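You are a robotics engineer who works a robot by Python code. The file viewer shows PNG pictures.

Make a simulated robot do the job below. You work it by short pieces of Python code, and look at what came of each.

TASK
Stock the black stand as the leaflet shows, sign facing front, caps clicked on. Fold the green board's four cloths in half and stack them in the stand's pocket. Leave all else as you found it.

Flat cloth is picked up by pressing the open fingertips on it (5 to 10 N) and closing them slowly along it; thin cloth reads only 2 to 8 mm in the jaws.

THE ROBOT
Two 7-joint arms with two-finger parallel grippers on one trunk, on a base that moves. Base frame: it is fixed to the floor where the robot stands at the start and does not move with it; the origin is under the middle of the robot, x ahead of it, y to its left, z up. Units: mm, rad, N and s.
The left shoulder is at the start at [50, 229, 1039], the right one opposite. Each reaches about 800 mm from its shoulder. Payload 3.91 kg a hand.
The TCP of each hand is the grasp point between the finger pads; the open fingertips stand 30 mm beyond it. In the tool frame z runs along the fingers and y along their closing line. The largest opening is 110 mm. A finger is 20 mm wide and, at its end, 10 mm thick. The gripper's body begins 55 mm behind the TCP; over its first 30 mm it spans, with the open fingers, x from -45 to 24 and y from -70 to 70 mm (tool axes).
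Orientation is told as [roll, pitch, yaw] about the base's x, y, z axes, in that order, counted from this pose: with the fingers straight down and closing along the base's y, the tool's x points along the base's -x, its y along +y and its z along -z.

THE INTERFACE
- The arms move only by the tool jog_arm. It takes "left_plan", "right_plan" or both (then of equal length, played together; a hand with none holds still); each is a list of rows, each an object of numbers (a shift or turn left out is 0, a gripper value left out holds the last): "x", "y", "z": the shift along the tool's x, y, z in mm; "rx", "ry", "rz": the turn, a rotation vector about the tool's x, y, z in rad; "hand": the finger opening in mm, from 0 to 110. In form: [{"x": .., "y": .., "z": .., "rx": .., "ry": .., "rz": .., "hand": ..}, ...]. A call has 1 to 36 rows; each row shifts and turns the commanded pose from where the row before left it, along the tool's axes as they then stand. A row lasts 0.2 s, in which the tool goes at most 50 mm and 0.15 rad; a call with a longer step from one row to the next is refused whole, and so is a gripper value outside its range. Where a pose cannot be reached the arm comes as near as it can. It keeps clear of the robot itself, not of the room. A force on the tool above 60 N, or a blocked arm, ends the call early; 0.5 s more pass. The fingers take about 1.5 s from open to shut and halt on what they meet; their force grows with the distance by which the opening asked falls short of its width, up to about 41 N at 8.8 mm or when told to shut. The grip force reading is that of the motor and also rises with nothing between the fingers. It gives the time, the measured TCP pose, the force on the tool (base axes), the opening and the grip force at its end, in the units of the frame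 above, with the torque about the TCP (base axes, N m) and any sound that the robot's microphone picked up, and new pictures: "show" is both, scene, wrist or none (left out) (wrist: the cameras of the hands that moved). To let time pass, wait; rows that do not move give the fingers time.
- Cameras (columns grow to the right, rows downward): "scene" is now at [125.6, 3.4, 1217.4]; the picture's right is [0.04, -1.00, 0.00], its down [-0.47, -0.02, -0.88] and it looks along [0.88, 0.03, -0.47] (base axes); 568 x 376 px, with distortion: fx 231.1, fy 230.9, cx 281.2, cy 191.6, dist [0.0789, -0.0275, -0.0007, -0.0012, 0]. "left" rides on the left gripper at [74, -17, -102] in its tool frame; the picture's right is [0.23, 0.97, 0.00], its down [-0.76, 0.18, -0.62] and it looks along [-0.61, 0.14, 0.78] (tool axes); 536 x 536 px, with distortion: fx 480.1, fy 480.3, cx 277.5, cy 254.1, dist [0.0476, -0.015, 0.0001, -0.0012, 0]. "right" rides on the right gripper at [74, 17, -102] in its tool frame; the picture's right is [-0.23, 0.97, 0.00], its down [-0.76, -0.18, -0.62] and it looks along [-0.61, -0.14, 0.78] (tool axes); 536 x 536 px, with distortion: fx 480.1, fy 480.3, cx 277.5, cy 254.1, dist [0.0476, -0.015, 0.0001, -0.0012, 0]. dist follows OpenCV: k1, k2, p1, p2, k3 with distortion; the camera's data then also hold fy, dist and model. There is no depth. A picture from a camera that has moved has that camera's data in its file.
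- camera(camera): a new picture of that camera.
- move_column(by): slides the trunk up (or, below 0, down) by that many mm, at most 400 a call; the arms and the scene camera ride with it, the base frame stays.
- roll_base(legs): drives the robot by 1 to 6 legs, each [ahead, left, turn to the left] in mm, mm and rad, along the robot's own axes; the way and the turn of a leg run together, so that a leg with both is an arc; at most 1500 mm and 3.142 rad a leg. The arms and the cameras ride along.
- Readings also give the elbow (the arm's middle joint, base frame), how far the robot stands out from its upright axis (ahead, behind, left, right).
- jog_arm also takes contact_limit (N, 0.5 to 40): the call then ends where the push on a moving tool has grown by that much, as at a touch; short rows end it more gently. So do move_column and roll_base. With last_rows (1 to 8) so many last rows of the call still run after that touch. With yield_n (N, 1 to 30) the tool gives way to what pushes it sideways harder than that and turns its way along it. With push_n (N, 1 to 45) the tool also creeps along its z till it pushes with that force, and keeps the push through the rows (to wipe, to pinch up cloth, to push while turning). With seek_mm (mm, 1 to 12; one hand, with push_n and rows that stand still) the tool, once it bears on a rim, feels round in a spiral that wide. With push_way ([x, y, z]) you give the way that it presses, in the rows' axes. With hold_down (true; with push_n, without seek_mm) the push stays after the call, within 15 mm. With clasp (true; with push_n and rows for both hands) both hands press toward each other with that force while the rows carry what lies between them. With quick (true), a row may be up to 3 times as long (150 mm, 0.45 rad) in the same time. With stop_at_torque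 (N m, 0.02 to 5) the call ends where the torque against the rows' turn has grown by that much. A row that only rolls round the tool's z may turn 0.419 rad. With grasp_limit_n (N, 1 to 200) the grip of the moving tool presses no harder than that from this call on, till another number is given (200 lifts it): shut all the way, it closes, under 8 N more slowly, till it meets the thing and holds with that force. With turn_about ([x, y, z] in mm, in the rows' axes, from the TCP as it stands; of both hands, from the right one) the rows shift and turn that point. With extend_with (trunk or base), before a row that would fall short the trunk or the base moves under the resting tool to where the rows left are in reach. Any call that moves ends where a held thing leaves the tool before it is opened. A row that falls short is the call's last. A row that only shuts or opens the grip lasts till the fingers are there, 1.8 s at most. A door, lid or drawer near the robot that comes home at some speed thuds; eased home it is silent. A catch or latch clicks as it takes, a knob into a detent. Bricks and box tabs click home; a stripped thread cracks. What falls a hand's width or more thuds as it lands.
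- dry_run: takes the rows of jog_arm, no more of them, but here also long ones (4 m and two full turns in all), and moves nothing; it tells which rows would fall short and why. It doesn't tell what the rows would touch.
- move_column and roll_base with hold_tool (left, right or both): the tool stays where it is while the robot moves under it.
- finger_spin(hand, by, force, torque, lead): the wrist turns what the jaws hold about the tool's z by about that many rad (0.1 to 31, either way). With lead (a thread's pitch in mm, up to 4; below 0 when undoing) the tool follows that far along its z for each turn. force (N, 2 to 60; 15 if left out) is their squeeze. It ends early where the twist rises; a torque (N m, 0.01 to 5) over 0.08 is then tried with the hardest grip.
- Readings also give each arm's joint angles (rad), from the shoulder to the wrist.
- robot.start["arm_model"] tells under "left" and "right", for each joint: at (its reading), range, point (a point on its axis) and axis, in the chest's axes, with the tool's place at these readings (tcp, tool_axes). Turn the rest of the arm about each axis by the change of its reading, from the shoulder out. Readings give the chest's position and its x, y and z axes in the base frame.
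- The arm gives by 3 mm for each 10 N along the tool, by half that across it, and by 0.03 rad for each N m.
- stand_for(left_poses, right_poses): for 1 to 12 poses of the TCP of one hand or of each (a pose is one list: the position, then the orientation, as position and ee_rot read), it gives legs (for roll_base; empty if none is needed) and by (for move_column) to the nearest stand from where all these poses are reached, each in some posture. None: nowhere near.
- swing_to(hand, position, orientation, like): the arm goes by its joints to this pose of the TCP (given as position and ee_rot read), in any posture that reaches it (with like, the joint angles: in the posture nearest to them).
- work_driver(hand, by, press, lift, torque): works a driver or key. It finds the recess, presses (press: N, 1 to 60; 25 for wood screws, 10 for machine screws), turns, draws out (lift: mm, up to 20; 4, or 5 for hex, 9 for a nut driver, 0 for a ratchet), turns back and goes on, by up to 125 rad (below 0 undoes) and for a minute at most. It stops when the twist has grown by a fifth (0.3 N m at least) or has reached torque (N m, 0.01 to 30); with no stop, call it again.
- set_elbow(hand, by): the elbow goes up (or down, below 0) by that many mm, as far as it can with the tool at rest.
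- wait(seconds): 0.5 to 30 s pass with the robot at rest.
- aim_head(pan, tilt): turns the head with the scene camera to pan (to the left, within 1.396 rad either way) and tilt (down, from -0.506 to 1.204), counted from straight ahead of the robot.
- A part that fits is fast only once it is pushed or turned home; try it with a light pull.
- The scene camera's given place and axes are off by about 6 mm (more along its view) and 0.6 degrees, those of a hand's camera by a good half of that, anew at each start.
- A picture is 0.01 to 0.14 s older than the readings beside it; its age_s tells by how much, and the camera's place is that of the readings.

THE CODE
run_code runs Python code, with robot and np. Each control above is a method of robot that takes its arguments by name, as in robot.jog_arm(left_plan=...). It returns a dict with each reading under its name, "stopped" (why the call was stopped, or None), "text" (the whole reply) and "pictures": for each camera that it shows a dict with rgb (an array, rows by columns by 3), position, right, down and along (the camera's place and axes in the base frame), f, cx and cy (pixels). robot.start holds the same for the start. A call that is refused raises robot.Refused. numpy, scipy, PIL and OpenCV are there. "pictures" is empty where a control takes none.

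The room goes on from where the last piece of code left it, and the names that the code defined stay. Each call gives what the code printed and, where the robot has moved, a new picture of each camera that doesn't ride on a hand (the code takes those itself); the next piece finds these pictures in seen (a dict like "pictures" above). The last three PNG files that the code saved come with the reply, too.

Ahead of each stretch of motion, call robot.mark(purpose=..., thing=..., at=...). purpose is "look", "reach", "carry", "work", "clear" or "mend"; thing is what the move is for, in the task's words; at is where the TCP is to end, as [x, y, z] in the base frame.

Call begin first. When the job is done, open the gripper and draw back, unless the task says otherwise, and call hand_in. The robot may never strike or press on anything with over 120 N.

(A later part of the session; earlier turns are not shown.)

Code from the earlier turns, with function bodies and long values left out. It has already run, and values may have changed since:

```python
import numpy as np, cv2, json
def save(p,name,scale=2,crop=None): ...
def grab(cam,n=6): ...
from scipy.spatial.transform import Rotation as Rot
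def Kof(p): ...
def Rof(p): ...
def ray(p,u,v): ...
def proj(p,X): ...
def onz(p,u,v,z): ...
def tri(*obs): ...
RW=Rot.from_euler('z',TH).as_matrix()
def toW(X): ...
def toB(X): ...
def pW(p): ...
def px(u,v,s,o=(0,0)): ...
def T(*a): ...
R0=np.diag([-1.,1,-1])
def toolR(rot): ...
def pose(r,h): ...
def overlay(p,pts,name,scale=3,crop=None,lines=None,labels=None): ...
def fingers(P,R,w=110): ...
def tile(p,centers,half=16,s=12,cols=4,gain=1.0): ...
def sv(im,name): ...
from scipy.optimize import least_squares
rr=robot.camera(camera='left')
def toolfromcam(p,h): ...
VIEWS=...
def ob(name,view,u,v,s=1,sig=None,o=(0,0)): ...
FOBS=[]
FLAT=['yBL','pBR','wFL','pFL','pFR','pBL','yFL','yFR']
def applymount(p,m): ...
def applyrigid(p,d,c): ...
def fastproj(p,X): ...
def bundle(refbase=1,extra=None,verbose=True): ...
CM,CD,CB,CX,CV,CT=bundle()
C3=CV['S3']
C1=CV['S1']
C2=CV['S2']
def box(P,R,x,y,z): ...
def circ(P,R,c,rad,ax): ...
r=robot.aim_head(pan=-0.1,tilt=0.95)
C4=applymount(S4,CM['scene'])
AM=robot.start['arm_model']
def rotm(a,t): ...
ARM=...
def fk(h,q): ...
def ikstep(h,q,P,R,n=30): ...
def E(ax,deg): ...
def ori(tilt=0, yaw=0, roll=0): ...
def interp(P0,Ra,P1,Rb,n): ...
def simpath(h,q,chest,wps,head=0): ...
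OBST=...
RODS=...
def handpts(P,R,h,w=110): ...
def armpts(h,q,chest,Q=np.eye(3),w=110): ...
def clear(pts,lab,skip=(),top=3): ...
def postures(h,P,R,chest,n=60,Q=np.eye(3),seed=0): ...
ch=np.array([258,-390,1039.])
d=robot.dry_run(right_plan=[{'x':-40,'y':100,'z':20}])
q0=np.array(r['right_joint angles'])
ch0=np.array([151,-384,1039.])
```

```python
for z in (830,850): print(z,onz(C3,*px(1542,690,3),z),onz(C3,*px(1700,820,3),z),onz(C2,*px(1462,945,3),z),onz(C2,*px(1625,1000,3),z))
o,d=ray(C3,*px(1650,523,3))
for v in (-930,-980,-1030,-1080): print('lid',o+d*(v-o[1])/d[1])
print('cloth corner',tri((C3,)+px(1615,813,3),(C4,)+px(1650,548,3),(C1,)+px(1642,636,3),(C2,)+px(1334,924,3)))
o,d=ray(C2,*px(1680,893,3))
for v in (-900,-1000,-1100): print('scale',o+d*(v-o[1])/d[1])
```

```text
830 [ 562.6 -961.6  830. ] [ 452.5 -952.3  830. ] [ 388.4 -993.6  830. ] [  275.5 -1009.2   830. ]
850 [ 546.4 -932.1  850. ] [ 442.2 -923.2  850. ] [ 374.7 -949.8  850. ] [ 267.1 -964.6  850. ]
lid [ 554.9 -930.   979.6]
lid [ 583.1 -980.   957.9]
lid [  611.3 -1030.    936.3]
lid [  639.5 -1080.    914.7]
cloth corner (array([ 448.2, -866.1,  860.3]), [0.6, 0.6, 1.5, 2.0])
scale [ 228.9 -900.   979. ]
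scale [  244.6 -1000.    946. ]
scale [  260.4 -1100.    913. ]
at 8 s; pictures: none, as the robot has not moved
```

```python
OBST['device']=([200,-1300,830],[800,-920,975]);OBST['teal']=([-600,-1400,0],[900,-705,858])
ST=dict(r)
def upd(r):
    global ST
    if 'left_position' in r: ST=dict(r)
    return r
def cur(h): return pose(ST,h)
def chest():
    c=toW(ST['chest position']);Q=RW.T@np.array(ST['chest axes']).T;return c,Q
def status(r=None,hs=('left','right'),skip=()):
    r=r or ST
    if r.get('stopped'): print('STOPPED:',r['stopped'])
    extra=[l for l in r['text'].split('\n') if not any(l.startswith(k) for k in ('time','left_','right_','trunk','robot x','stands','chest','head'))]
    if extra: print(extra)
    c,Q=chest()
    for h in hs:
        P,R=cur(h);q=np.array(ST[h+'_joint angles'])
        print(h,'P',P,'z',np.round(R[:,2],3).tolist(),'y',np.round(R[:,1],3).tolist(),'F',toW(ST[h+'_contact_force']),'T',np.round(toW(ST[h+'_wrist_torque']),2).tolist(),'open',ST[h+'_opening'],'gf',ST[h+'_gripper_force'])
        print('    q',np.round(q,2).tolist(),'elbow',toW(ST[h+'_elbow']),clear(*armpts(h,q,c,Q,ST[h+'_opening']),skip=skip))
    print('t',ST['time'],'chest',c)
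def path(P0,R0_,wps,v=35,w=0.12,blend=0.6,n=None):
    Ps=[np.array(P0,float)]+[np.array(a[0],float) for a in wps];Rs=[R0_]+[a[1] for a in wps]
    cost=[max(np.linalg.norm(Ps[i+1]-Ps[i])/(wps[i][2] if len(wps[i])>2 else v),np.linalg.norm(Rot.from_matrix(Rs[i+1]@Rs[i].T).as_rotvec())/w,1e-3) for i in range(len(wps))]
    cs=np.r_[0,np.cumsum(cost)];tot=cs[-1]
    def at(s):
        s=np.clip(s,0,tot);i=min(np.searchsorted(cs,s,'right')-1,len(wps)-1);t=(s-cs[i])/cost[i]
        return Ps[i]+(Ps[i+1]-Ps[i])*t,Rot.from_rotvec(Rot.from_matrix(Rs[i+1]@Rs[i].T).as_rotvec()*t)*Rot.from_matrix(Rs[i])
    N=n or int(np.ceil(tot+min(1.6,tot)));N=max(N,1)
    sp=np.ones(N)
    if N>=4: sp[0]=sp[-1]=.4;sp[1]=sp[-2]=.8
    ss=np.cumsum(sp)/sp.sum()*tot;out=[]
    for s in ss:
        b=min(blend,s,tot-s);sm=[at(s+k*b) for k in (-1,-.5,0,.5,1)]
        out.append((np.mean([a[0] for a in sm],0),Rot.concatenate([a[1] for a in sm]).mean().as_matrix()))
    return out
def torows(P,R,poses,hand=None,w0=None,hspan=(0,1)):
    rows=[];N=len(poses)
    for i,(p,Q) in enumerate(poses):
        d=R.T@(p-P);rv=Rot.from_matrix(R.T@Q).as_rotvec()
        row=dict(zip(('x','y','z','rx','ry','rz'),[round(float(a),5) for a in np.r_[d,rv]]))
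        if hand is not None and i>=hspan[0]*N: row['hand']=float(hand)
        rows.append(row);P,R=p,Q
    return rows
def check(h,poses,w=None,skip=(),verbose=True):
    c,Q=chest();q=np.array(ST[h+'_joint angles']);worst={};me=0
    for P,R in poses:
        q,e,er,J=ikstep(h,q,Q.T@(P-c),Q.T@R);me=max(me,e)
        for d,n,l in clear(*armpts(h,q,c,Q,w if w is not None else ST[h+'_opening']),skip=skip,top=4):
            if d<worst.get((n,l),1e9): worst[(n,l)]=d
    o=sorted((d,k) for k,d in worst.items())[:5]
    if verbose: print('check',h,len(poses),'rows; ikerr %.1f'%me,o,'q',np.round(q,2).tolist(),'elbow',Q@J[3]+c)
    return o
def go(left=None,right=None,lh=None,rh=None,v=35,w=0.12,dry=False,hspan=(0,1),skip=(),blend=0.6,pad=0,**kw):
    W={h:x for h,x in (('left',left),('right',right)) if x is not None};H={'left':lh,'right':rh}
    N=max(len(path(*cur(h),x,v,w,blend)) for h,x in W.items());plans={}
    for h,x in W.items():
        ps_=path(*cur(h),x,v,w,blend,n=N);plans[h+'_plan']=torows(*cur(h),ps_,H[h],hspan=hspan)+[{'x':0}]*pad
        if dry: check(h,ps_,H[h],skip)
    if dry:
        print(robot.dry_run(**plans)['text']);return
    return upd(robot.jog_arm(**plans,**kw))
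def mark(purpose,thing,P): robot.mark(purpose=purpose,thing=thing,at=[round(float(a),1) for a in toB(P)])
def eerot(R): return Rot.from_matrix(RW@R@R0.T).as_euler('xyz').tolist()
def shot(cam,n=5):
    return applymount(pW(grab(cam,n)),CM[cam])
LW=[([622,-420,1068],ori(37,-32))]
go(left=LW,dry=True)
mark('reach','sign',[425,-540,1100])
rr=upd(robot.swing_to(hand='right',position=toB([425,-540,1100]).tolist(),orientation=eerot(ori(25)),like=[2.45,0.87,-1.41,2.32,2.13,-1.73,1.52]))
status(rr)
```

```text
check left 9 rows; ikerr 0.0 [(40, ('sign0', 'finger')), (64, ('fan', 'upper')), (76, ('green', 'finger')), (94, ('shelf', 'flange')), (99, ('orange', 'finger'))] q [1.86, 0.32, -1.31, 1.74, 1.4, -1.46, 0.9] elbow [ 486.7  -75.5 1128.6]
every row is in reach
Traceback (most recent call last):
  File "code19", line 69, in <module>
    rr=upd(robot.swing_to(hand='right',position=toB([425,-540,1100]).tolist(),orientation=eerot(ori(25)),like=[2.45,0.87,-1.41,2.32,2.13,-1.73,1.52]))
           ~~~~~~~~~~~~~~^^^^^^^^^^^^^^^^^^^^^^^^^^^^^^^^^^^^^^^^^^^^^^^^^^^^^^^^^^^^^^^^^^^^^^^^^^^^^^^^^^^^^^^^^^^^^^^^^^^^^^^^^^^^^^^^^^^^^^^^^^^^
Refused: it found no way there; nothing moved
at 8 s; pictures: scene
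```

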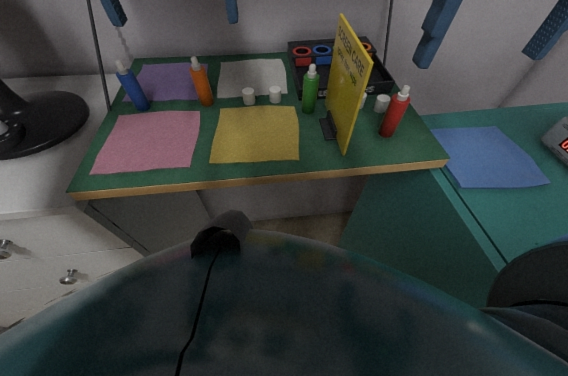

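```python
def dr(h,wps):
    rows=torows(*cur(h),[(np.array(a[0],float),a[1]) for a in wps]);return robot.dry_run(**{h+'_plan':rows})['text']
for P,t in (([425,-540,1100],25),([440,-529,1051],25),([440,-529,1146],25),([450,-600,1100],25),([450,-640,1100],20),([470,-560,1110],20)):
    print(P,t,dr('right',[(P,ori(t))]))
print(robot.stand_for(right_poses=[toB(P).tolist()+eerot(R) for P,R in (([527,-529,1051],ori(25)),([527,-529,1146],ori(25)),([848,-637,1076],ori(25,90,-10)))])['text'])
```

```text
[425, -540, 1100] 25 every row is in reach
[440, -529, 1051] 25 every row is in reach
[440, -529, 1146] 25 every row is in reach
[450, -600, 1100] 25 every row is in reach
[450, -640, 1100] 20 every row is in reach
[470, -560, 1110] 20 every row is in reach
legs: [[150.0, 0.0, 0.0], [0.0, 0.0, 0.262]]
by: -100.0
at 8 s; pictures: scene
```

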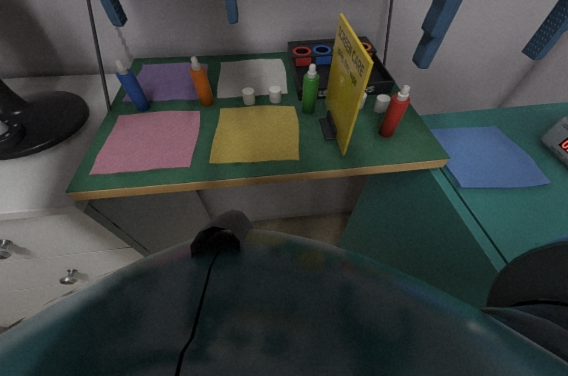

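```python
for du in (70,85,100,115):
    sh=np.array([-du,6,0]);
    wps=[(np.array(P)+sh,R) for P,R in (([505,-529,1100],ori(25)),([527,-529,1051],ori(25)),([527,-529,1146],ori(25)),([560,-620,1146],ori(25,45)),([615,-662,1140],ori(25,90)),([640,-662,1090],ori(25,90)),([848,-637,1086],ori(25,90,-10)),([848,-637,1066],ori(25,90,-10)))]
    print(du,dr('right',wps))
    print('   ',dr('right',[(np.array([835,-599,990])+sh,ori(40)),(np.array([698,-285,990])+sh,ori(40))]))
```

```text
70 right hand would fall short: row 7, 8 (row 7: joint 1, 2 at its end (1 is at the shoulder); short by 27.0 mm and 0.017 rad; another posture of the arm reaches the last pose; with extend_with the robot looks for a place from which the rows are in reach)
    right hand would fall short: row 2 (row 2: joint 1, 2 at its end (1 is at the shoulder); short by 249.0 mm and 0.0 rad; the last pose is in reach with the trunk moved by 100.0 mm; with extend_with the robot looks for a place from which the rows are in reach)
85 right hand would fall short: row 7 (row 7: joint 1, 2 at its end (1 is at the shoulder); short by 9.0 mm and 0.0 rad; another posture of the arm reaches the last pose; with extend_with the robot looks for a place from which the rows are in reach)
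    right hand would fall short: row 2 (row 2: joint 1, 2 at its end (1 is at the shoulder); short by 238.0 mm and 0.0 rad; another posture of the arm reaches the last pose; with extend_with the robot looks for a place from which the rows are in reach)
100 every row is in reach
    right hand would fall short: row 2 (row 2: joint 1, 2 at its end (1 is at the shoulder); short by 228.0 mm and 0.0 rad; another posture of the arm reaches the last pose; with extend_with the robot looks for a place from which the rows are in reach)
115 right hand would fall short: row 2 (row 2: the arm would meet the robot's body; short by 39.0 mm and 0.0 rad; another posture of the arm reaches the last pose; with extend_with the robot looks for a place from which the rows are in reach)
    right hand would fall short: row 2 (row 2: joint 1, 2 at its end (1 is at the shoulder); short by 222.0 mm and 0.0 rad; another posture of the arm reaches the last pose; with extend_with the robot looks for a place from which the rows are in reach)
at 8 s; pictures: scene
```

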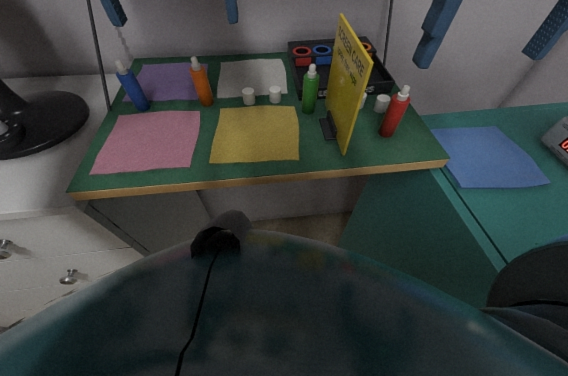

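```python
q0=np.array(ST['right_joint angles']);ch0=chest()[0];done=False
for P,t in (([440,-600,1110],22),([445,-640,1110],20),([450,-690,1110],15)):
    o=[x for x in postures('right',P,ori(t),ch0,80) if x[0][1]<1.5 and x[0][5]<0]
    if not o: continue
    q1,el,mg=min(o,key=lambda x:abs(x[0][0]-2.25))
    cl=min(clear(*armpts('right',q0+(q1-q0)*s,ch0),top=1)[0] for s in np.linspace(0.1,1,10))
    print(P,np.round(q1,2).tolist(),el,mg,cl)
    mark('reach','sign',P)
    try:
        rr=upd(robot.swing_to(hand='right',position=toB(P).tolist(),orientation=eerot(ori(t)),like=[float(a) for a in q1]));status(rr);break
    except robot.Refused as e: print('refused',e)
```

```text
[440, -600, 1110] [2.26, 1.03, -1.25, 2.25, 2.08, -1.9, 1.34] [ 332.6 -868.6 1156.2] 0.1046805429166564 (15, 'device', 'upper')
left P [ 562.5 -315.  1109.3] z [-0.007, 0.002, -1.0] y [-0.01, 1.0, 0.002] F [ 0.2 -0.2  0.1] T [0.02, 0.02, 0.0] open 109.9 gf 0.0
    q [1.99, 0.36, -1.29, 1.49, 1.97, -2.01, 1.29] elbow [ 468.7  -62.6 1165.9] [(76, 'fan', 'upper'), (94, 'shelf', 'flange'), (116, 'leaflet', 'wrist')]
right P [ 439.9 -600.2 1110.1] z [0.371, -0.003, -0.929] y [0.002, 1.0, -0.003] F [-0.1 -0.6  0.4] T [0.08, 0.02, 0.03] open 109.9 gf 0.0
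    q [2.31, 1.04, -1.31, 2.25, 2.09, -1.88, 1.32] elbow [ 327.6 -869.2 1160.9] [(68, 'sign0', 'finger'), (129, 'device', 'upper'), (142, 'teal', 'upper')]
t 12.8 chest [ 150.4 -383.9 1040.1]
at 13 s; pictures: scene
```

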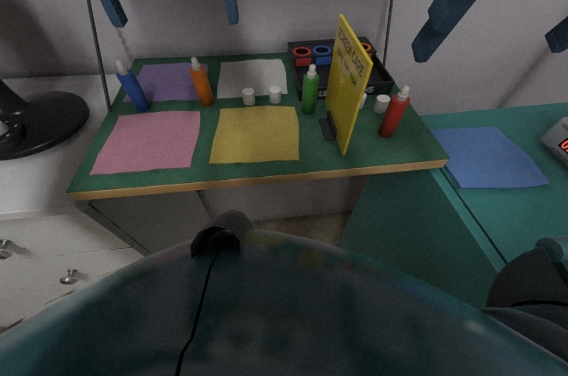

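```python
for du in (70,85,100):
    sh=np.array([-du,6,0]);S=lambda L:[(np.array(P)+sh,R) for P,R in L]
    print(du,'sign',dr('right',S([([505,-529,1100],ori(25)),([527,-529,1051],ori(25)),([527,-529,1146],ori(25)),([560,-620,1146],ori(25,45)),([615,-662,1140],ori(25,90)),([640,-662,1090],ori(25,90)),([848,-637,1086],ori(25,90,-10)),([848,-637,1066],ori(25,90,-10))])))
    print('   R bottles',dr('right',S([([653,-492,1040],ori(35)),([653,-492,955],ori(35)),([835,-599,990],ori(40)),([698,-285,1040],ori(40,20)),([698,-285,955],ori(40,20))])))
    print('   R caps',dr('right',S([([638,-634,1000],ori(30)),([638,-634,930],ori(30)),([835,-647,1020],ori(30))])))
    print('   L',dr('left',S([([707,-420,1068],ori(37,-32)),([567,-621,1050],ori(35,-35)),([567,-621,955],ori(35,-35)),([835,-504,1010],ori(35,-25)),([693,-160,1040],ori(35,-25)),([693,-160,955],ori(35,-25)),([835,-551,990],ori(35,-25))])))
```

```text
70 sign every row is in reach
   R bottles right hand would fall short: row 4, 5 (row 4: the arm would meet the other arm; short by 136.0 mm and 0.14 rad; another posture of the arm reaches the last pose; with extend_with the robot looks for a place from which the rows are in reach)
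   R caps every row is in reach
   L left hand would fall short: row 2, 3, 4 (row 2: the arm would meet the other arm; short by 69.0 mm and 0.017 rad; another posture of the arm reaches the last pose; with extend_with the robot looks for a place from which the rows are in reach)
85 sign every row is in reach
   R bottles right hand would fall short: row 4, 5 (row 4: the arm would meet the other arm; short by 138.0 mm and 0.14 rad; another posture of the arm reaches the last pose; with extend_with the robot looks for a place from which the rows are in reach)
   R caps every row is in reach
   L left hand would fall short: row 2, 3, 4 (row 2: the arm would meet the other arm; short by 78.0 mm and 0.017 rad; another posture of the arm reaches the last pose; with extend_with the robot looks for a place from which the rows are in reach)
100 sign every row is in reach
   R bottles right hand would fall short: row 4, 5 (row 4: the arm would meet the other arm; short by 138.0 mm and 0.14 rad; another posture of the arm reaches the last pose; with extend_with the robot looks for a place from which the rows are in reach)
   R caps every row is in reach
   L left hand would fall short: row 2, 3, 4 (row 2: the arm would meet the other arm; short by 84.0 mm and 0.035 rad; another posture of the arm reaches the last pose; with extend_with the robot looks for a place from which the rows are in reach)
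at 13 s; pictures: scene
```

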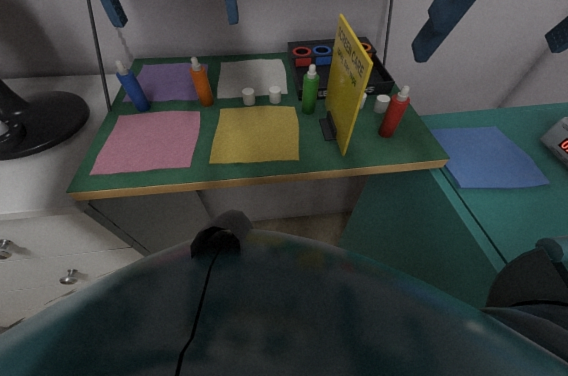

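```python
mark('reach','black stand',[617,-415,1068])
rr=go(left=[([617,-415,1068],ori(37,-32))]);status(rr,('left',))
mark('reach','sign',[530,-605,1110])
rr=upd(robot.roll_base(legs=[[90,-5,0]]));status(rr)
rr=upd(robot.aim_head(pan=-0.3,tilt=0.65))
S5=pW(grab('scene',8));L5=pW(grab('left',6));R5=pW(grab('right',6));ST5=dict(ST)
save(S5,'s.png',3);save(L5,'l.png',3,(0,0,536,370));save(R5,'r.png',2,(0,0,536,370))
```

```text
["left joints allow a turn about the tool's z of: [3.84, -2.094]"]
left P [ 616.6 -415.7 1067.8] z [0.511, -0.319, -0.798] y [0.531, 0.847, 0.002] F [1.1 0.8 1.6] T [-0.03, 0.27, -0.11] open 109.9 gf 0.0
    q [1.93, 0.35, -1.39, 1.77, 1.45, -1.39, 0.92] elbow [ 477.9  -66.6 1146.9] [(44, 'sign0', 'finger'), (69, 'fan', 'upper'), (79, 'green', 'finger')]
t 15.1 chest [ 150.5 -383.9 1039.8]
left P [ 705.7 -420.1 1068.3] z [0.51, -0.319, -0.798] y [0.53, 0.848, 0.0] F [1.3 0.8 1.4] T [-0.02, 0.26, -0.1] open 109.9 gf 0.1
    q [1.93, 0.35, -1.39, 1.77, 1.46, -1.39, 0.92] elbow [ 565.7  -70.9 1147. ] [(-1, 'fan', 'upper'), (39, 'shelf', 'flange'), (46, 'sign0', 'finger')]
right P [ 528.5 -604.8 1109.9] z [0.371, -0.002, -0.929] y [-0.0, 1.0, -0.002] F [0.1 0.3 0.4] T [-0.05, 0.05, 0.0] open 109.9 gf 0.0
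    q [2.31, 1.04, -1.31, 2.25, 2.09, -1.88, 1.32] elbow [ 415.8 -874.8 1161. ] [(35, 'sign0', 'finger'), (111, 'red', 'finger'), (126, 'device', 'upper')]
t 16.4 chest [ 239.1 -389.1 1039.8]
at 18 s; pictures: scene, s.png, l.png, r.png
```

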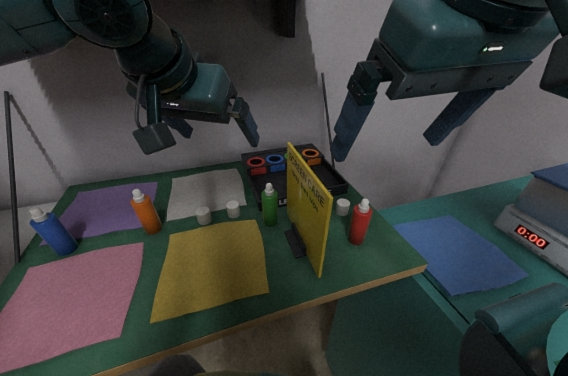

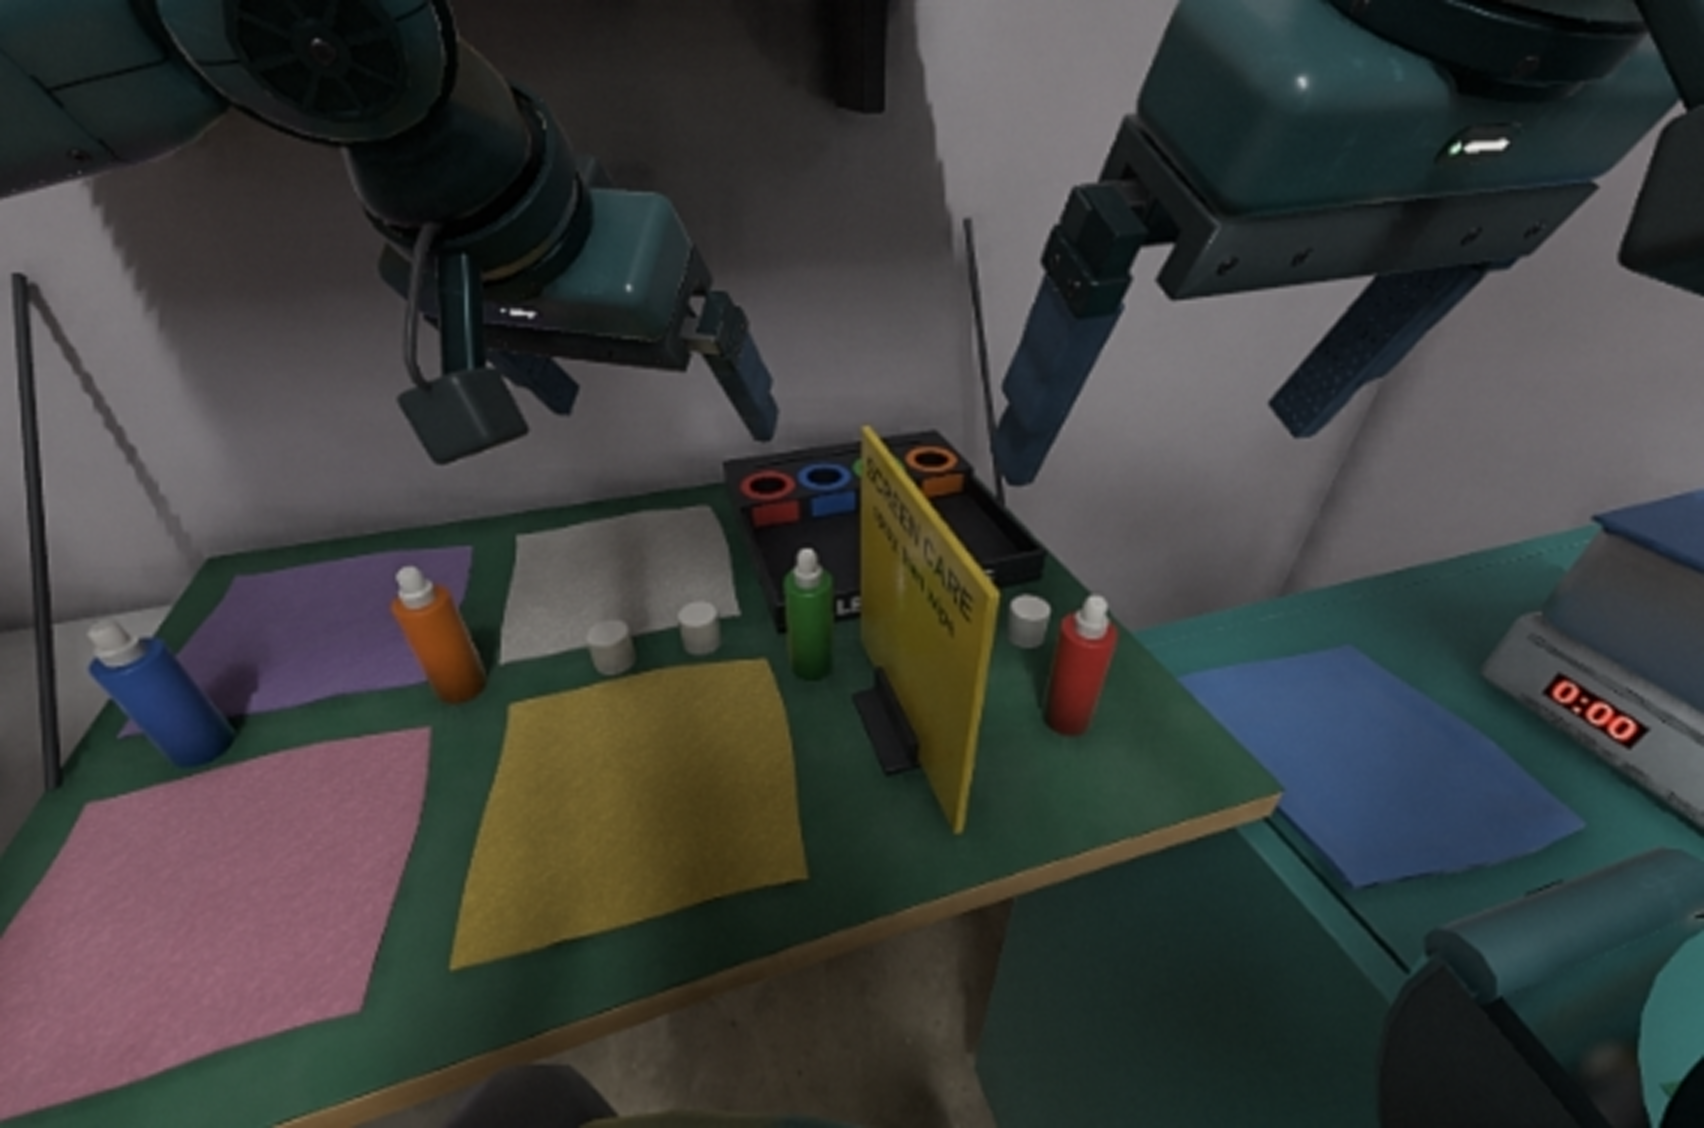

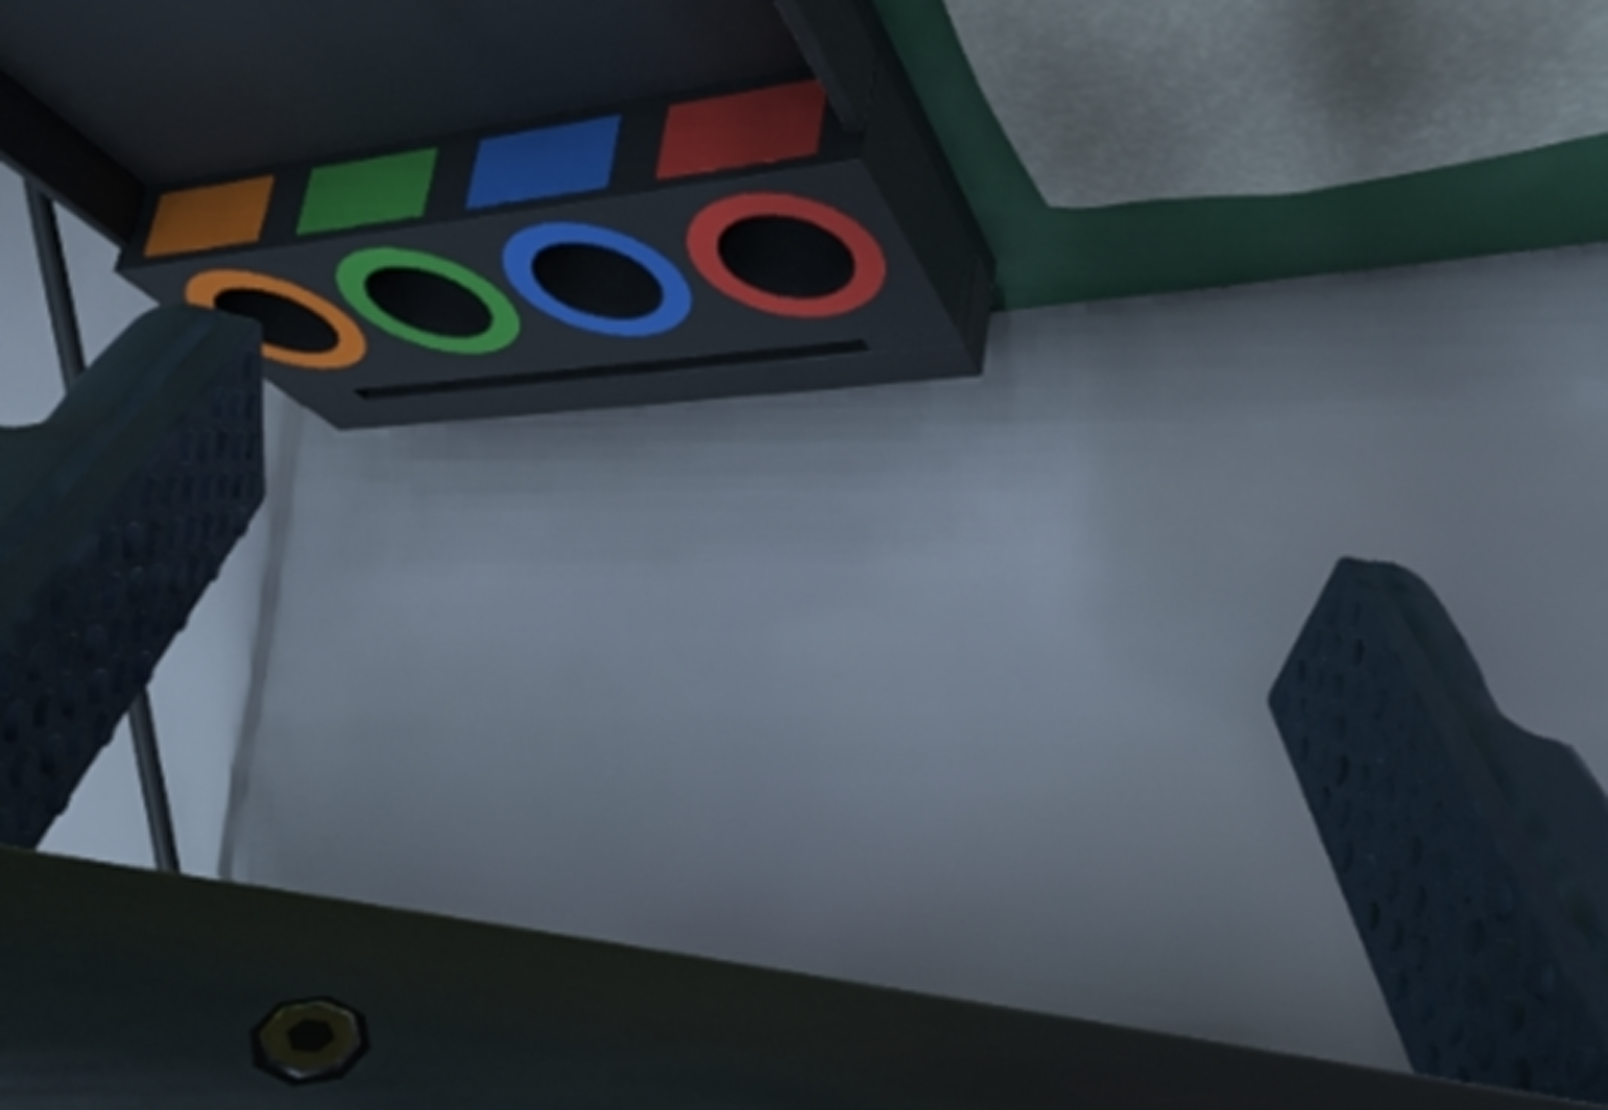

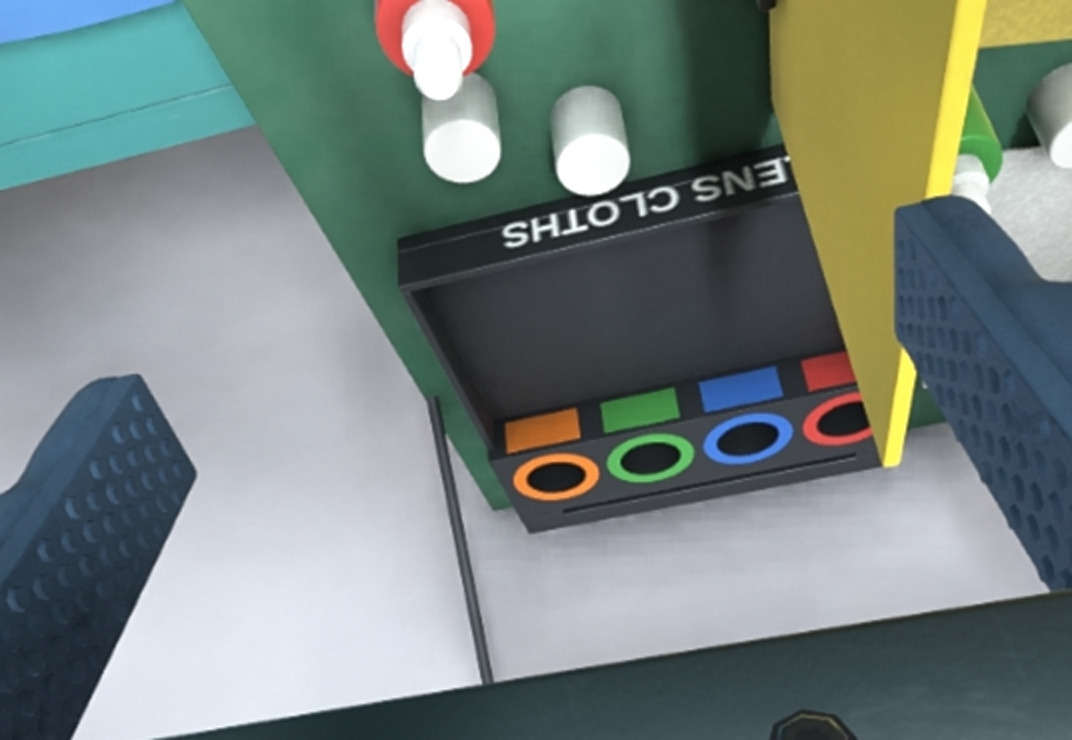

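```python
print('fan base',onz(C1,*px(545,648,3),900),onz(C1,*px(672,630,3),900),onz(C4,*px(268,335,3),900),onz(C3,*px(250,625,3),900))
o,d=ray(C1,*px(460,368,3));print('hub',[o+d*(u-o[0])/d[0] for u in (640,680,720)])
o,d=ray(C1,*px(672,390,3));o2,d2=ray(C3,*px(25,400,3));print('cage right',tri((C1,)+px(672,390,3),(C3,)+px(25,400,3)))
sv(np.vstack([tile(L5,[(120,131),(288,115),(113,143),(327,124),(38,89),(287,53),(348,68),(331,103)],half=12,s=15,gain=2.2),tile(R5,[(283,255),(427,228),(265,266),(244,230),(199,144),(199,120),(445,232),(217,199)],half=12,s=15,gain=1.3)]),'a.png')
def ringfit(p,Xg,col,rad=26):
    # ellipse fit on outer and inner border of a coloured ring, back-projected on plane z
    im=p['rgb'].astype(float);g=np.arange(-rad,rad+.01,.25);U,V=np.meshgrid(g,g,indexing='ij')
    uv=proj(p,np.c_[Xg[0]+U.ravel(),Xg[1]+V.ravel(),np.full(U.size,Xg[2])]).astype(np.float32).reshape(len(g),len(g),2)
    w=cv2.remap(im.astype(np.float32),uv[...,0],uv[...,1],cv2.INTER_LINEAR);sat=w.max(2)-w.min(2)
    c=np.array([0.,0]);
    for it in range(3):
        out=[];inn=[]
        for a in np.linspace(0,2*np.pi,72,endpoint=False):
            rr_=np.arange(8,25,.1);q=c+np.outer(rr_,[np.cos(a),np.sin(a)]);s=cv2.remap(sat,((q[:,1]+rad)*4).astype(np.float32)[None],((q[:,0]+rad)*4).astype(np.float32)[None],cv2.INTER_LINEAR)[0]
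            k=np.argmax(np.where((rr_>13)&(rr_<21),s,0));th=(s[k]+12)/2;i=k;j=k
            while i>0 and s[i]>th:i-=1
            while j<len(s)-1 and s[j]>th:j+=1
            if s[k]>35 and i>0 and j<len(s)-1: inn.append(q[i]);out.append(q[j])
        inn=np.array(inn);out=np.array(out)
        s=least_squares(lambda x:np.r_[np.linalg.norm(inn-x[:2],axis=1)-x[2],np.linalg.norm(out-x[:2],axis=1)-x[3]],[*c,14,21],loss='cauchy',f_scale=.4);c=s.x[:2]
    X=np.array([Xg[0]+c[0],Xg[1]+c[1],Xg[2]]);return X,s.x[2:],proj(p,X)[0]
L5c=applymount(L5,CM['left']);R5c=applymount(R5,CM['right']);C5=applymount(S5,CM['scene'])
RF={}
for nm,p,G in (('L5',L5c,dict(R=(786,255,3),B=(597,279,3),G=(427,300,3),O=(276,319,3))),('R5',R5c,dict(B=(748,438,2),G=(650,457,2),O=(556,477,2)))):
    for k,(u,v,s) in G.items():
        X,rad,uv=ringfit(p,onz(p,*px(u,v,s),921),k);RF[nm,k]=uv;print(nm,k,X,rad,uv)
```

```text
fan base [627.   71.2 900. ] [626.7 -27.7 900. ] [668.3 -72.2 900. ] [688.8 -62.6 900. ]
hub [array([ 640. ,   81.4, 1117.6]), array([ 680. ,   90.4, 1110. ]), array([ 720. ,   99.4, 1102.5])]
cage right (array([ 659.5,  -54.1, 1080.6]), [11.2, 11.2])
L5 R [ 839.9 -503.9  921. ] [15.2 21.6] [261.6  85.8]
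L5 B [ 840.5 -552.5  921. ] [14.9 22. ] [198.7  93.7]
L5 G [ 841.3 -601.1  921. ] [15.  21.9] [142.6 100.7]
L5 O [ 841.9 -649.6  921. ] [14.8 21.6] [ 92.1 106.8]
R5 B [ 833.2 -551.3  921. ] [14.5 21.8] [373.4 219.3]
R5 G [ 834.2 -599.2  921. ] [14.6 21.7] [324.8 229. ]
R5 O [ 835.2 -647.2  921. ] [14.4 21.7] [277.7 238.4]
at 18 s; pictures: a.png
```

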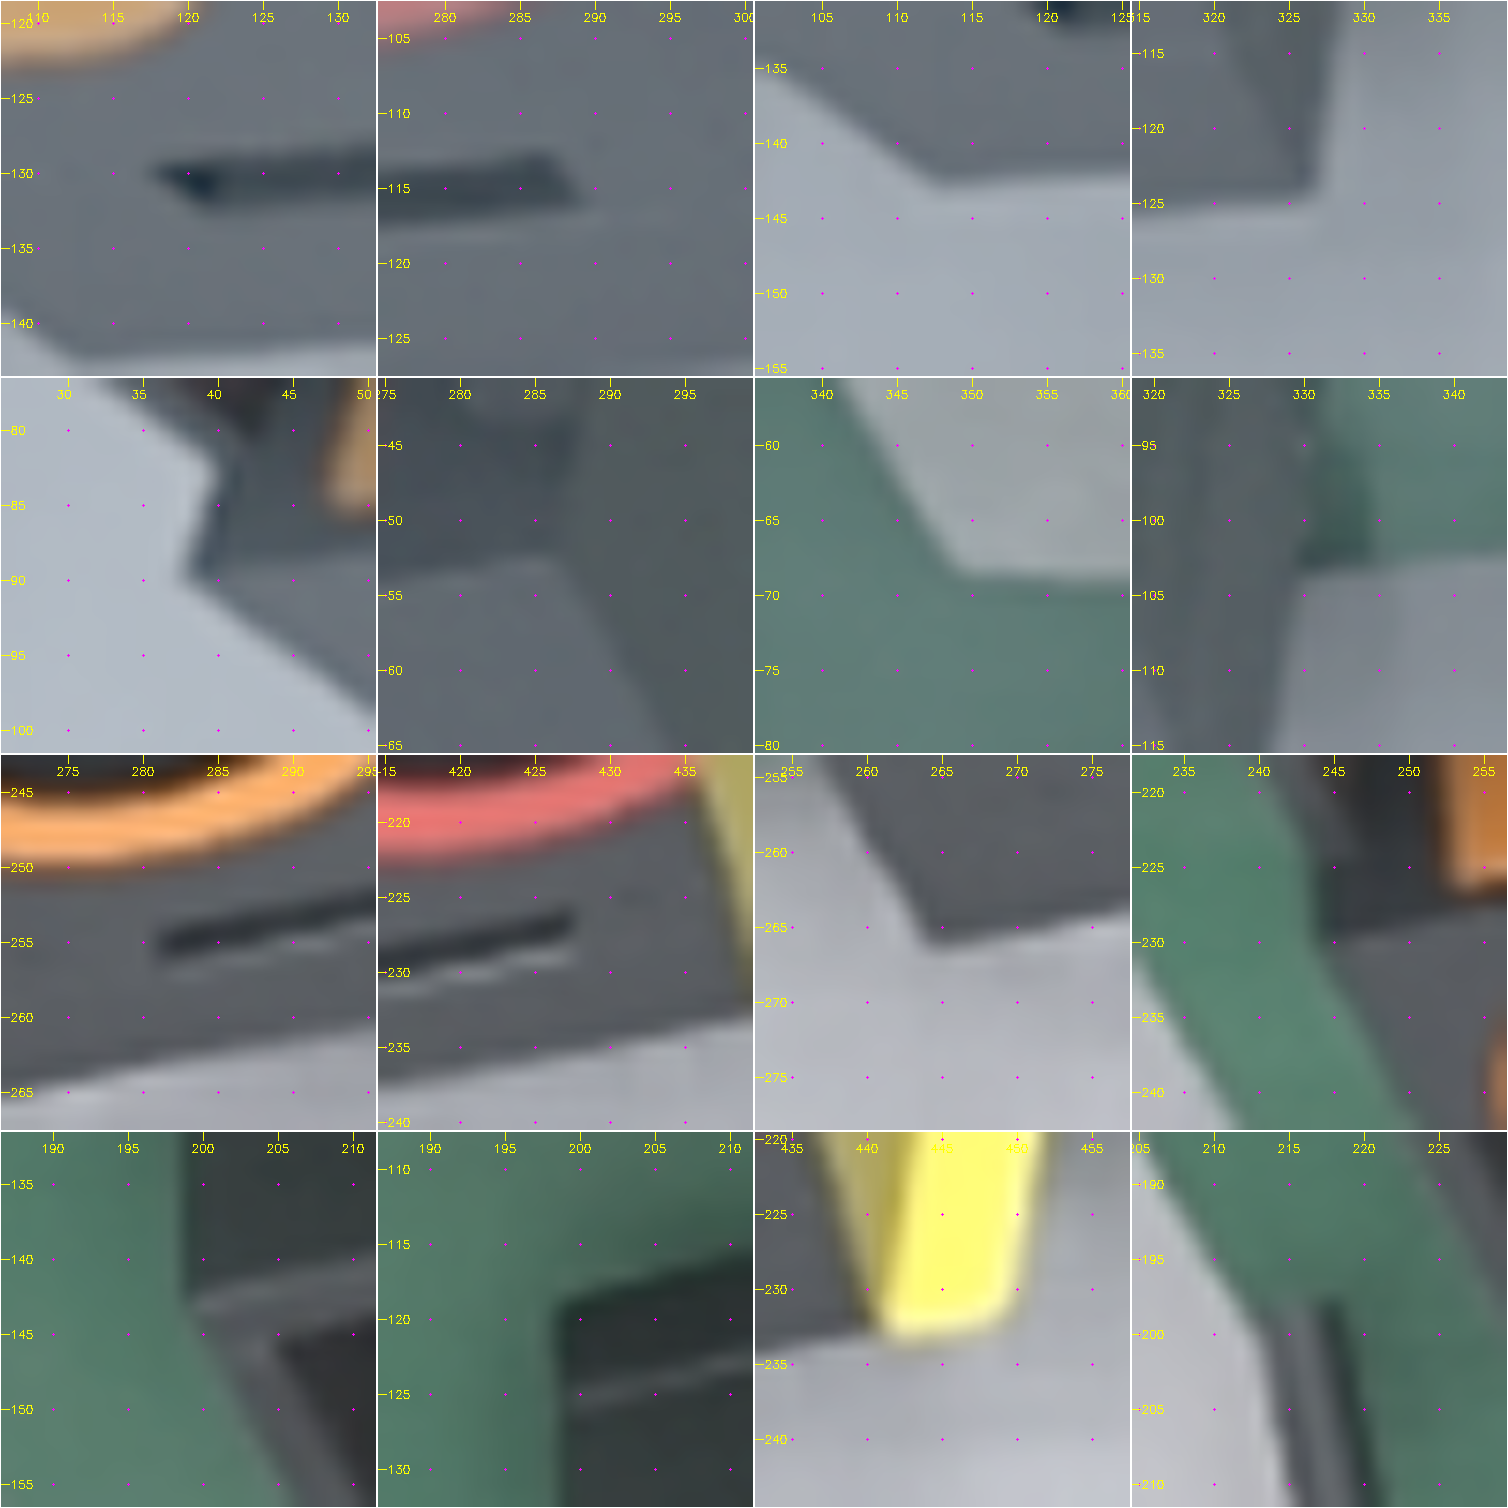

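```python
g=np.array([[np.cos(a),np.sin(a)*np.cos(b),np.sin(a)*np.sin(b)] for a in np.linspace(0.05,np.pi-.05,17) for b in np.linspace(0,2*np.pi,40)])
CLOUD={'fan':np.array([680,92,1095])+g*[62,158,158]};OBST.pop('fan')
RODS['rodR']=(np.array([793,-695,892.]),np.array([908,-695,1090.]),4)
_clear=clear
def clear(pts,lab,skip=(),top=3):
    out=_clear(pts,lab,skip,top=99)
    for n,c in CLOUD.items():
        d=np.linalg.norm(pts[:,None,:3]-c[None],axis=2).min(1)-pts[:,3];i=d.argmin();out.append((round(float(d[i])),n,lab[i]))
    return sorted(out)[:top]
VIEWS.update({'L5':(L5,'left',2),'R5':(R5,'right',2),'S5':(S5,'scene',2)})
for (nm,k),uv in RF.items(): ob('ring'+k,nm,*uv,sig=0.4)
ob('ringR','S5',768,485,3);ob('ringB','S5',824,476,3);ob('ringO','S5',931,459,3)
ob('slotR','L5',119.2,130.9,sig=.5);ob('slotR','R5',281.2,255.5,sig=.5);ob('slotL','L5',288.3,114.4,sig=.5);ob('slotL','R5',427.7,226.9,sig=.5)
ob('standBRtop','L5',112.5,143.2,sig=.5);ob('standBRtop','R5',264.2,266.7,sig=.5);ob('standBRtop','S5',936,430,3)
ob('standBLtop','L5',326.8,124.6,sig=.5);ob('standBLtop','S5',723,461,3)
ob('blockFR','L5',37.7,89.6,sig=.5);ob('blockFR','R5',243.6,230.3,sig=.5)
ob('standFRtop','R5',198.8,143.3);ob('standFRbot','R5',198.3,118.9);ob('standFRtop','S5',1045,553,3)
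ob('sBtop','R5',445,233,sig=.6);ob('sBtop','S5',866,426,3);ob('sFtop','S5',994,594,3);ob('sFbot','S5',957,834,3)
ob('wBR','L5',349,68.7);ob('wBR','S5',710,506,3);ob('wBR','S3',269.5,158.2);FLAT.append('wBR')
ob('cap4','R5',462,150,2);ob('cap4','S5',1029,606,3);ob('cap3','R5',591,161,2);ob('cap3','R3',1092,668,3,o=(0,50));ob('redtop','R5',438,76,2);ob('redtop','S5',1096,603,3)
ob('yBL','S5',510,704,3);ob('pBR','S5',431,727,3);ob('wFL','S5',499,663,3);ob('yFL','S5',450,969,3);ob('yFR','S5',808,878,3);ob('pFR','S5',363,1009,3);ob('bFR','S5',1282,792,3)
ob('cap1','S5',608,632,3);ob('cap2','S5',698,613,3);ob('greentop','S5',807,553,3);ob('orangetop','S5',409,573,3);ob('bluetop','S5',104,628,3);ob('rodRtop','S5',967,218,3)
for v_,hv,pt,u,v in [('S5','R5',(10,-55,30))+px(1298,438,3),('S5','R5',(-10,-55,30))+px(1268,404,3),('S5','R5',(10,55,30))+px(1031,482,3)]: FOBS.append((v_,hv,np.array(pt,float),u,v))
CM,CD,CB,CX,CV,CT=bundle(refbase=2)
```

```text
scene [  9.    6.2 -11.6] [ 1.2 -4.6  2.6]
left [3.7 1.1 0.1] [-3.  -9.3 -2.5]
right [ 5.5 -0.6  7.3] [-6.2  7.8  2.8]
L1 [-0.8 -1.2 -0.3] [-1.   0.8 -0.5]
R1 [1.  0.9 1.3] [ 1.  -2.2  0.7]
L3 [-0.9 -1.2 -1.9] [-2.  -3.3 -1.1]
R3 [0.9 2.4 1.7] [-4.1 -1.5  0.2]
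L5 [-1.7 -0.7 -1. ] [-0.1  1.2 -1.4]
R5 [1.  1.1 1.7] [ 2.   0.5 -3.8]
0 [-0.2  0.1  0. ] [0.  0.  0.7]
1 [0.4 0.2 0. ] [ 0.   0.  -0.4]
2 [0. 0. 0.] [0. 0. 0.]
bFL [485.9 -94.6 887.6] [0.2, 0.5, 0.2]
bFR [ 493.9 -704.4  888.1] [1.1, 0.5, 0.6, 0.4, 0.2]
blockFR [ 811.  -675.4  921.5] [0.0, 0.0]
bluetop [ 692.6 -160.   977.4] [0.2, 0.0, 0.1]
brackR [ 854.8 -602.1 1165.5] [0.1, 0.3, 0.2]
cap1 [ 695.4 -372.5  914.9] [0.3, 0.5, 0.2, 0.3]
cap2 [ 697.2 -427.9  915.4] [0.2, 0.9, 0.1, 0.3]
cap3 [ 648.7 -594.6  923. ] [0.5, 0.6]
cap4 [ 638.9 -634.8  914.9] [0.3, 0.8, 0.1, 0.7]
greentop [ 653.8 -491.9  978.5] [0.1, 0.2, 0.2, 0.0]
orangetop [ 698.1 -285.3  977.9] [0.2, 0.5, 0.1, 0.3]
pBL [ 666.2 -120.   892.4] [0.2, 0.4, 0.2]
pBR [ 670.4 -272.1  891.9] [0.3, 0.4, 0.7, 0.0, 0.4]
pFL [ 515.9 -118.8  892.2] [0.2, 0.2, 0.1]
pFR [ 518.5 -271.3  891.8] [0.1, 0.5, 0.1, 0.3, 0.1]
redtop [ 566.9 -621.3  978.7] [0.7, 0.3, 0.3, 0.2, 0.1]
ringB [ 834.9 -551.   922.4] [0.1, 0.4, 0.2, 0.0, 0.0, 0.1]
ringG [ 835.6 -599.   922.3] [0.0, 0.1]
ringO [ 836.3 -647.   922.2] [0.2, 0.5, 0.1, 0.1, 0.0, 0.1]
ringR [ 835.4 -503.7  921.6] [0.2, 0.2, 0.0, 0.0, 0.1]
rodRtop [ 910.2 -695.1 1089.8] [0.1, 0.3, 0.5, 0.3]
sBtop [ 664.  -529.4 1045.9] [0.1, 0.1, 0.1, 0.0, 0.0]
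sFbot [ 514.6 -529.6  895.7] [0.4, 0.2, 0.5, 0.0, 0.2]
sFtop [ 514.2 -528.9 1046.9] [0.4, 0.4, 0.3, 0.1]
shelfFL [ 693.1 -158.7 1224.1] [0.4, 0.1, 0.8]
shelfFR [ 699.2 -636.  1225.8] [0.2, 0.5, 0.1]
slotL [ 868.7 -497.5  922.4] [0.0, 0.0]
slotR [ 871.5 -650.8  922. ] [0.1, 0.2]
standBLtop [ 890.5 -475.9  919.4] [0.1, 0.3, 0.3, 0.1, 0.2]
standBRtop [ 890.1 -674.1  921.5] [0.2, 0.1, 0.2, 0.0, 0.1, 0.3]
standFRbot [ 688.  -675.2  894.2] [0.0, 0.2, 0.1]
standFRtop [ 692.6 -676.5  914.4] [1.0, 0.5, 0.5, 0.4]
wBR [ 867.5 -456.9  892. ] [0.2, 0.4, 0.4]
wFL [ 712.4 -304.4  892.2] [0.3, 0.3, 0.4]
yBL [ 674.9 -312.7  892.4] [0.4, 0.1, 0.2, 0.2, 0.4]
yFL [ 523.5 -302.3  892.3] [0.2, 0.4, 0.3, 0.3]
yFR [ 516.2 -454.1  892. ] [0.1, 0.4, 0.2, 0.0]
[0.7, 1.0, 1.0, 1.2, 1.3, 2.2, 1.4, 1.4, 0.4, 0.5, 0.4, 1.1, 0.4, 0.9, 0.8, 0.9, 1.7]
at 18 s; pictures: none, as the robot has not moved
```

```python
L5c=CV['L5'];R5c=CV['R5'];C5=CV['S5'];C3=CV['S3'];C1=CV['S1'];C2=CV['S2']
print([onz(L5c,u,v,922.2) for u,v in ((117.2,129.4),(121.3,132.6),(287,112.4),(289.7,116.4))])
def profile(p,A,B,n=200,span=None):
    X=np.array(A)+np.outer(np.linspace(0,1,n),np.array(B,float)-A);out=0;k=0
    for s in (span if span is not None else [np.zeros(3)]):
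        uv=proj(p,X+s).astype(np.float32);out=out+cv2.remap(p['rgb'].astype(np.float32),uv[None,:,0],uv[None,:,1],cv2.INTER_CUBIC)[0];k+=1
    return X,out/k
dirs=(CX['slotR']-CX['slotL'])/153.3
for nm,p in (('L',L5c),('R',R5c)):
    X,c=profile(p,[860,-560,922.2],[880,-560,922.2],41,[dirs*t for t in np.linspace(-40,40,40)]);print(nm,np.round(c.mean(1)).astype(int).tolist())
X,c=profile(R5c,[650,-535,1046],[650,-523,1046],49,[np.array([t,0,0]) for t in np.linspace(-10,8,10)]);print('sign',np.round(c[:,0]).astype(int).tolist())
X,c=profile(R5c,[560,-535,1046.5],[560,-523,1046.5],49,[np.array([t,0,0]) for t in np.linspace(-5,8,10)]);print('sign',np.round(c[:,0]).astype(int).tolist())
print('board back',onz(L5c,335,103.3,892),onz(L5c,*px(1600,244,3),892),onz(R5c,*px(494,510,2),892))
print('bracket back',tri((C3,316,43.3),(C1,371.3,82),(C2,286.5,201.5)))
print('rodL top',tri((C5,)+px(18,274,3),(CV['S3'],)+px(318,360,3)))
P,R=CT['L3']
def intool(p,u,v,P,R,ax,val):
    o,d=ray(p,u,v);o=R.T@(o-P);d=R.T@d;return o+d*(val-o[ax])/d[ax]
for u,v in ((83.7,54),(209.5,76),(71.3,21),(208,35),(206.5,22)): print([intool(C3,u,v,P,R,0,x) for x in (22,15,-15)])
P,R=CT['R5'];overlay(C5,None,'s.png',4,(320,0,568,170),lines=box(P,R,(-22,22),(-57,57),(-55,-100)))
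```

```text
[array([ 868.7, -650.5,  922.2]), array([ 873.8, -650.5,  922.2]), array([ 866.4, -497.7,  922.2]), array([ 871.6, -497.6,  922.2])]
L [45, 45, 45, 45, 45, 45, 45, 45, 45, 45, 45, 45, 45, 44, 39, 33, 27, 22, 19, 18, 18, 18, 19, 22, 26, 32, 38, 42, 44, 44, 44, 43, 43, 43, 43, 43, 43, 43, 43, 43, 43]
R [73, 73, 73, 73, 73, 73, 74, 74, 74, 74, 75, 74, 72, 69, 64, 57, 50, 44, 39, 37, 38, 42, 49, 58, 69, 78, 85, 88, 88, 84, 80, 75, 72, 70, 69, 69, 69, 69, 69, 69, 69]
sign [106, 110, 114, 120, 126, 131, 137, 142, 147, 151, 154, 155, 163, 183, 213, 239, 253, 256, 256, 255, 255, 255, 255, 255, 255, 255, 255, 256, 259, 253, 223, 172, 125, 100, 92, 91, 92, 91, 90, 89, 88, 88, 88, 89, 89, 89, 89, 89, 88]
sign [157, 157, 157, 157, 157, 157, 157, 157, 157, 155, 155, 164, 191, 216, 228, 233, 234, 235, 235, 235, 234, 234, 235, 236, 236, 236, 236, 236, 229, 203, 175, 162, 162, 166, 168, 171, 172, 173, 173, 173, 173, 172, 172, 171, 169, 166, 164, 162, 157]
board back [ 905.4 -477.1  892. ] [ 904.  -343.3  892. ] [ 907.6 -697.2  892. ]
bracket back (array([ 906.9, -583.4, 1165.6]), [1.0, 0.8, 0.8])
rodL top (array([ 380.9, -367.5, 1183.6]), [27.7, 27.7])
[array([ 22. ,  54.8, -73.6]), array([ 15. ,  58.3, -73. ]), array([-15. ,  73.4, -70.3])]
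[array([ 22. , -54.2, -54.7]), array([ 15. , -53.4, -53.6]), array([-15. , -49.8, -48.9])]
[array([ 22. ,  53.3, -98.2]), array([ 15. ,  56.7, -98.2]), array([-15. ,  71.7, -98.1])]
[array([ 22. , -59.7, -89.5]), array([ 15. , -59. , -89.3]), array([-15. , -56. , -88.3])]
[array([ 22. , -60.3, -99.3]), array([ 15. , -59.6, -99.3]), array([-15. , -56.7, -99.4])]
at 18 s; pictures: s.png
```

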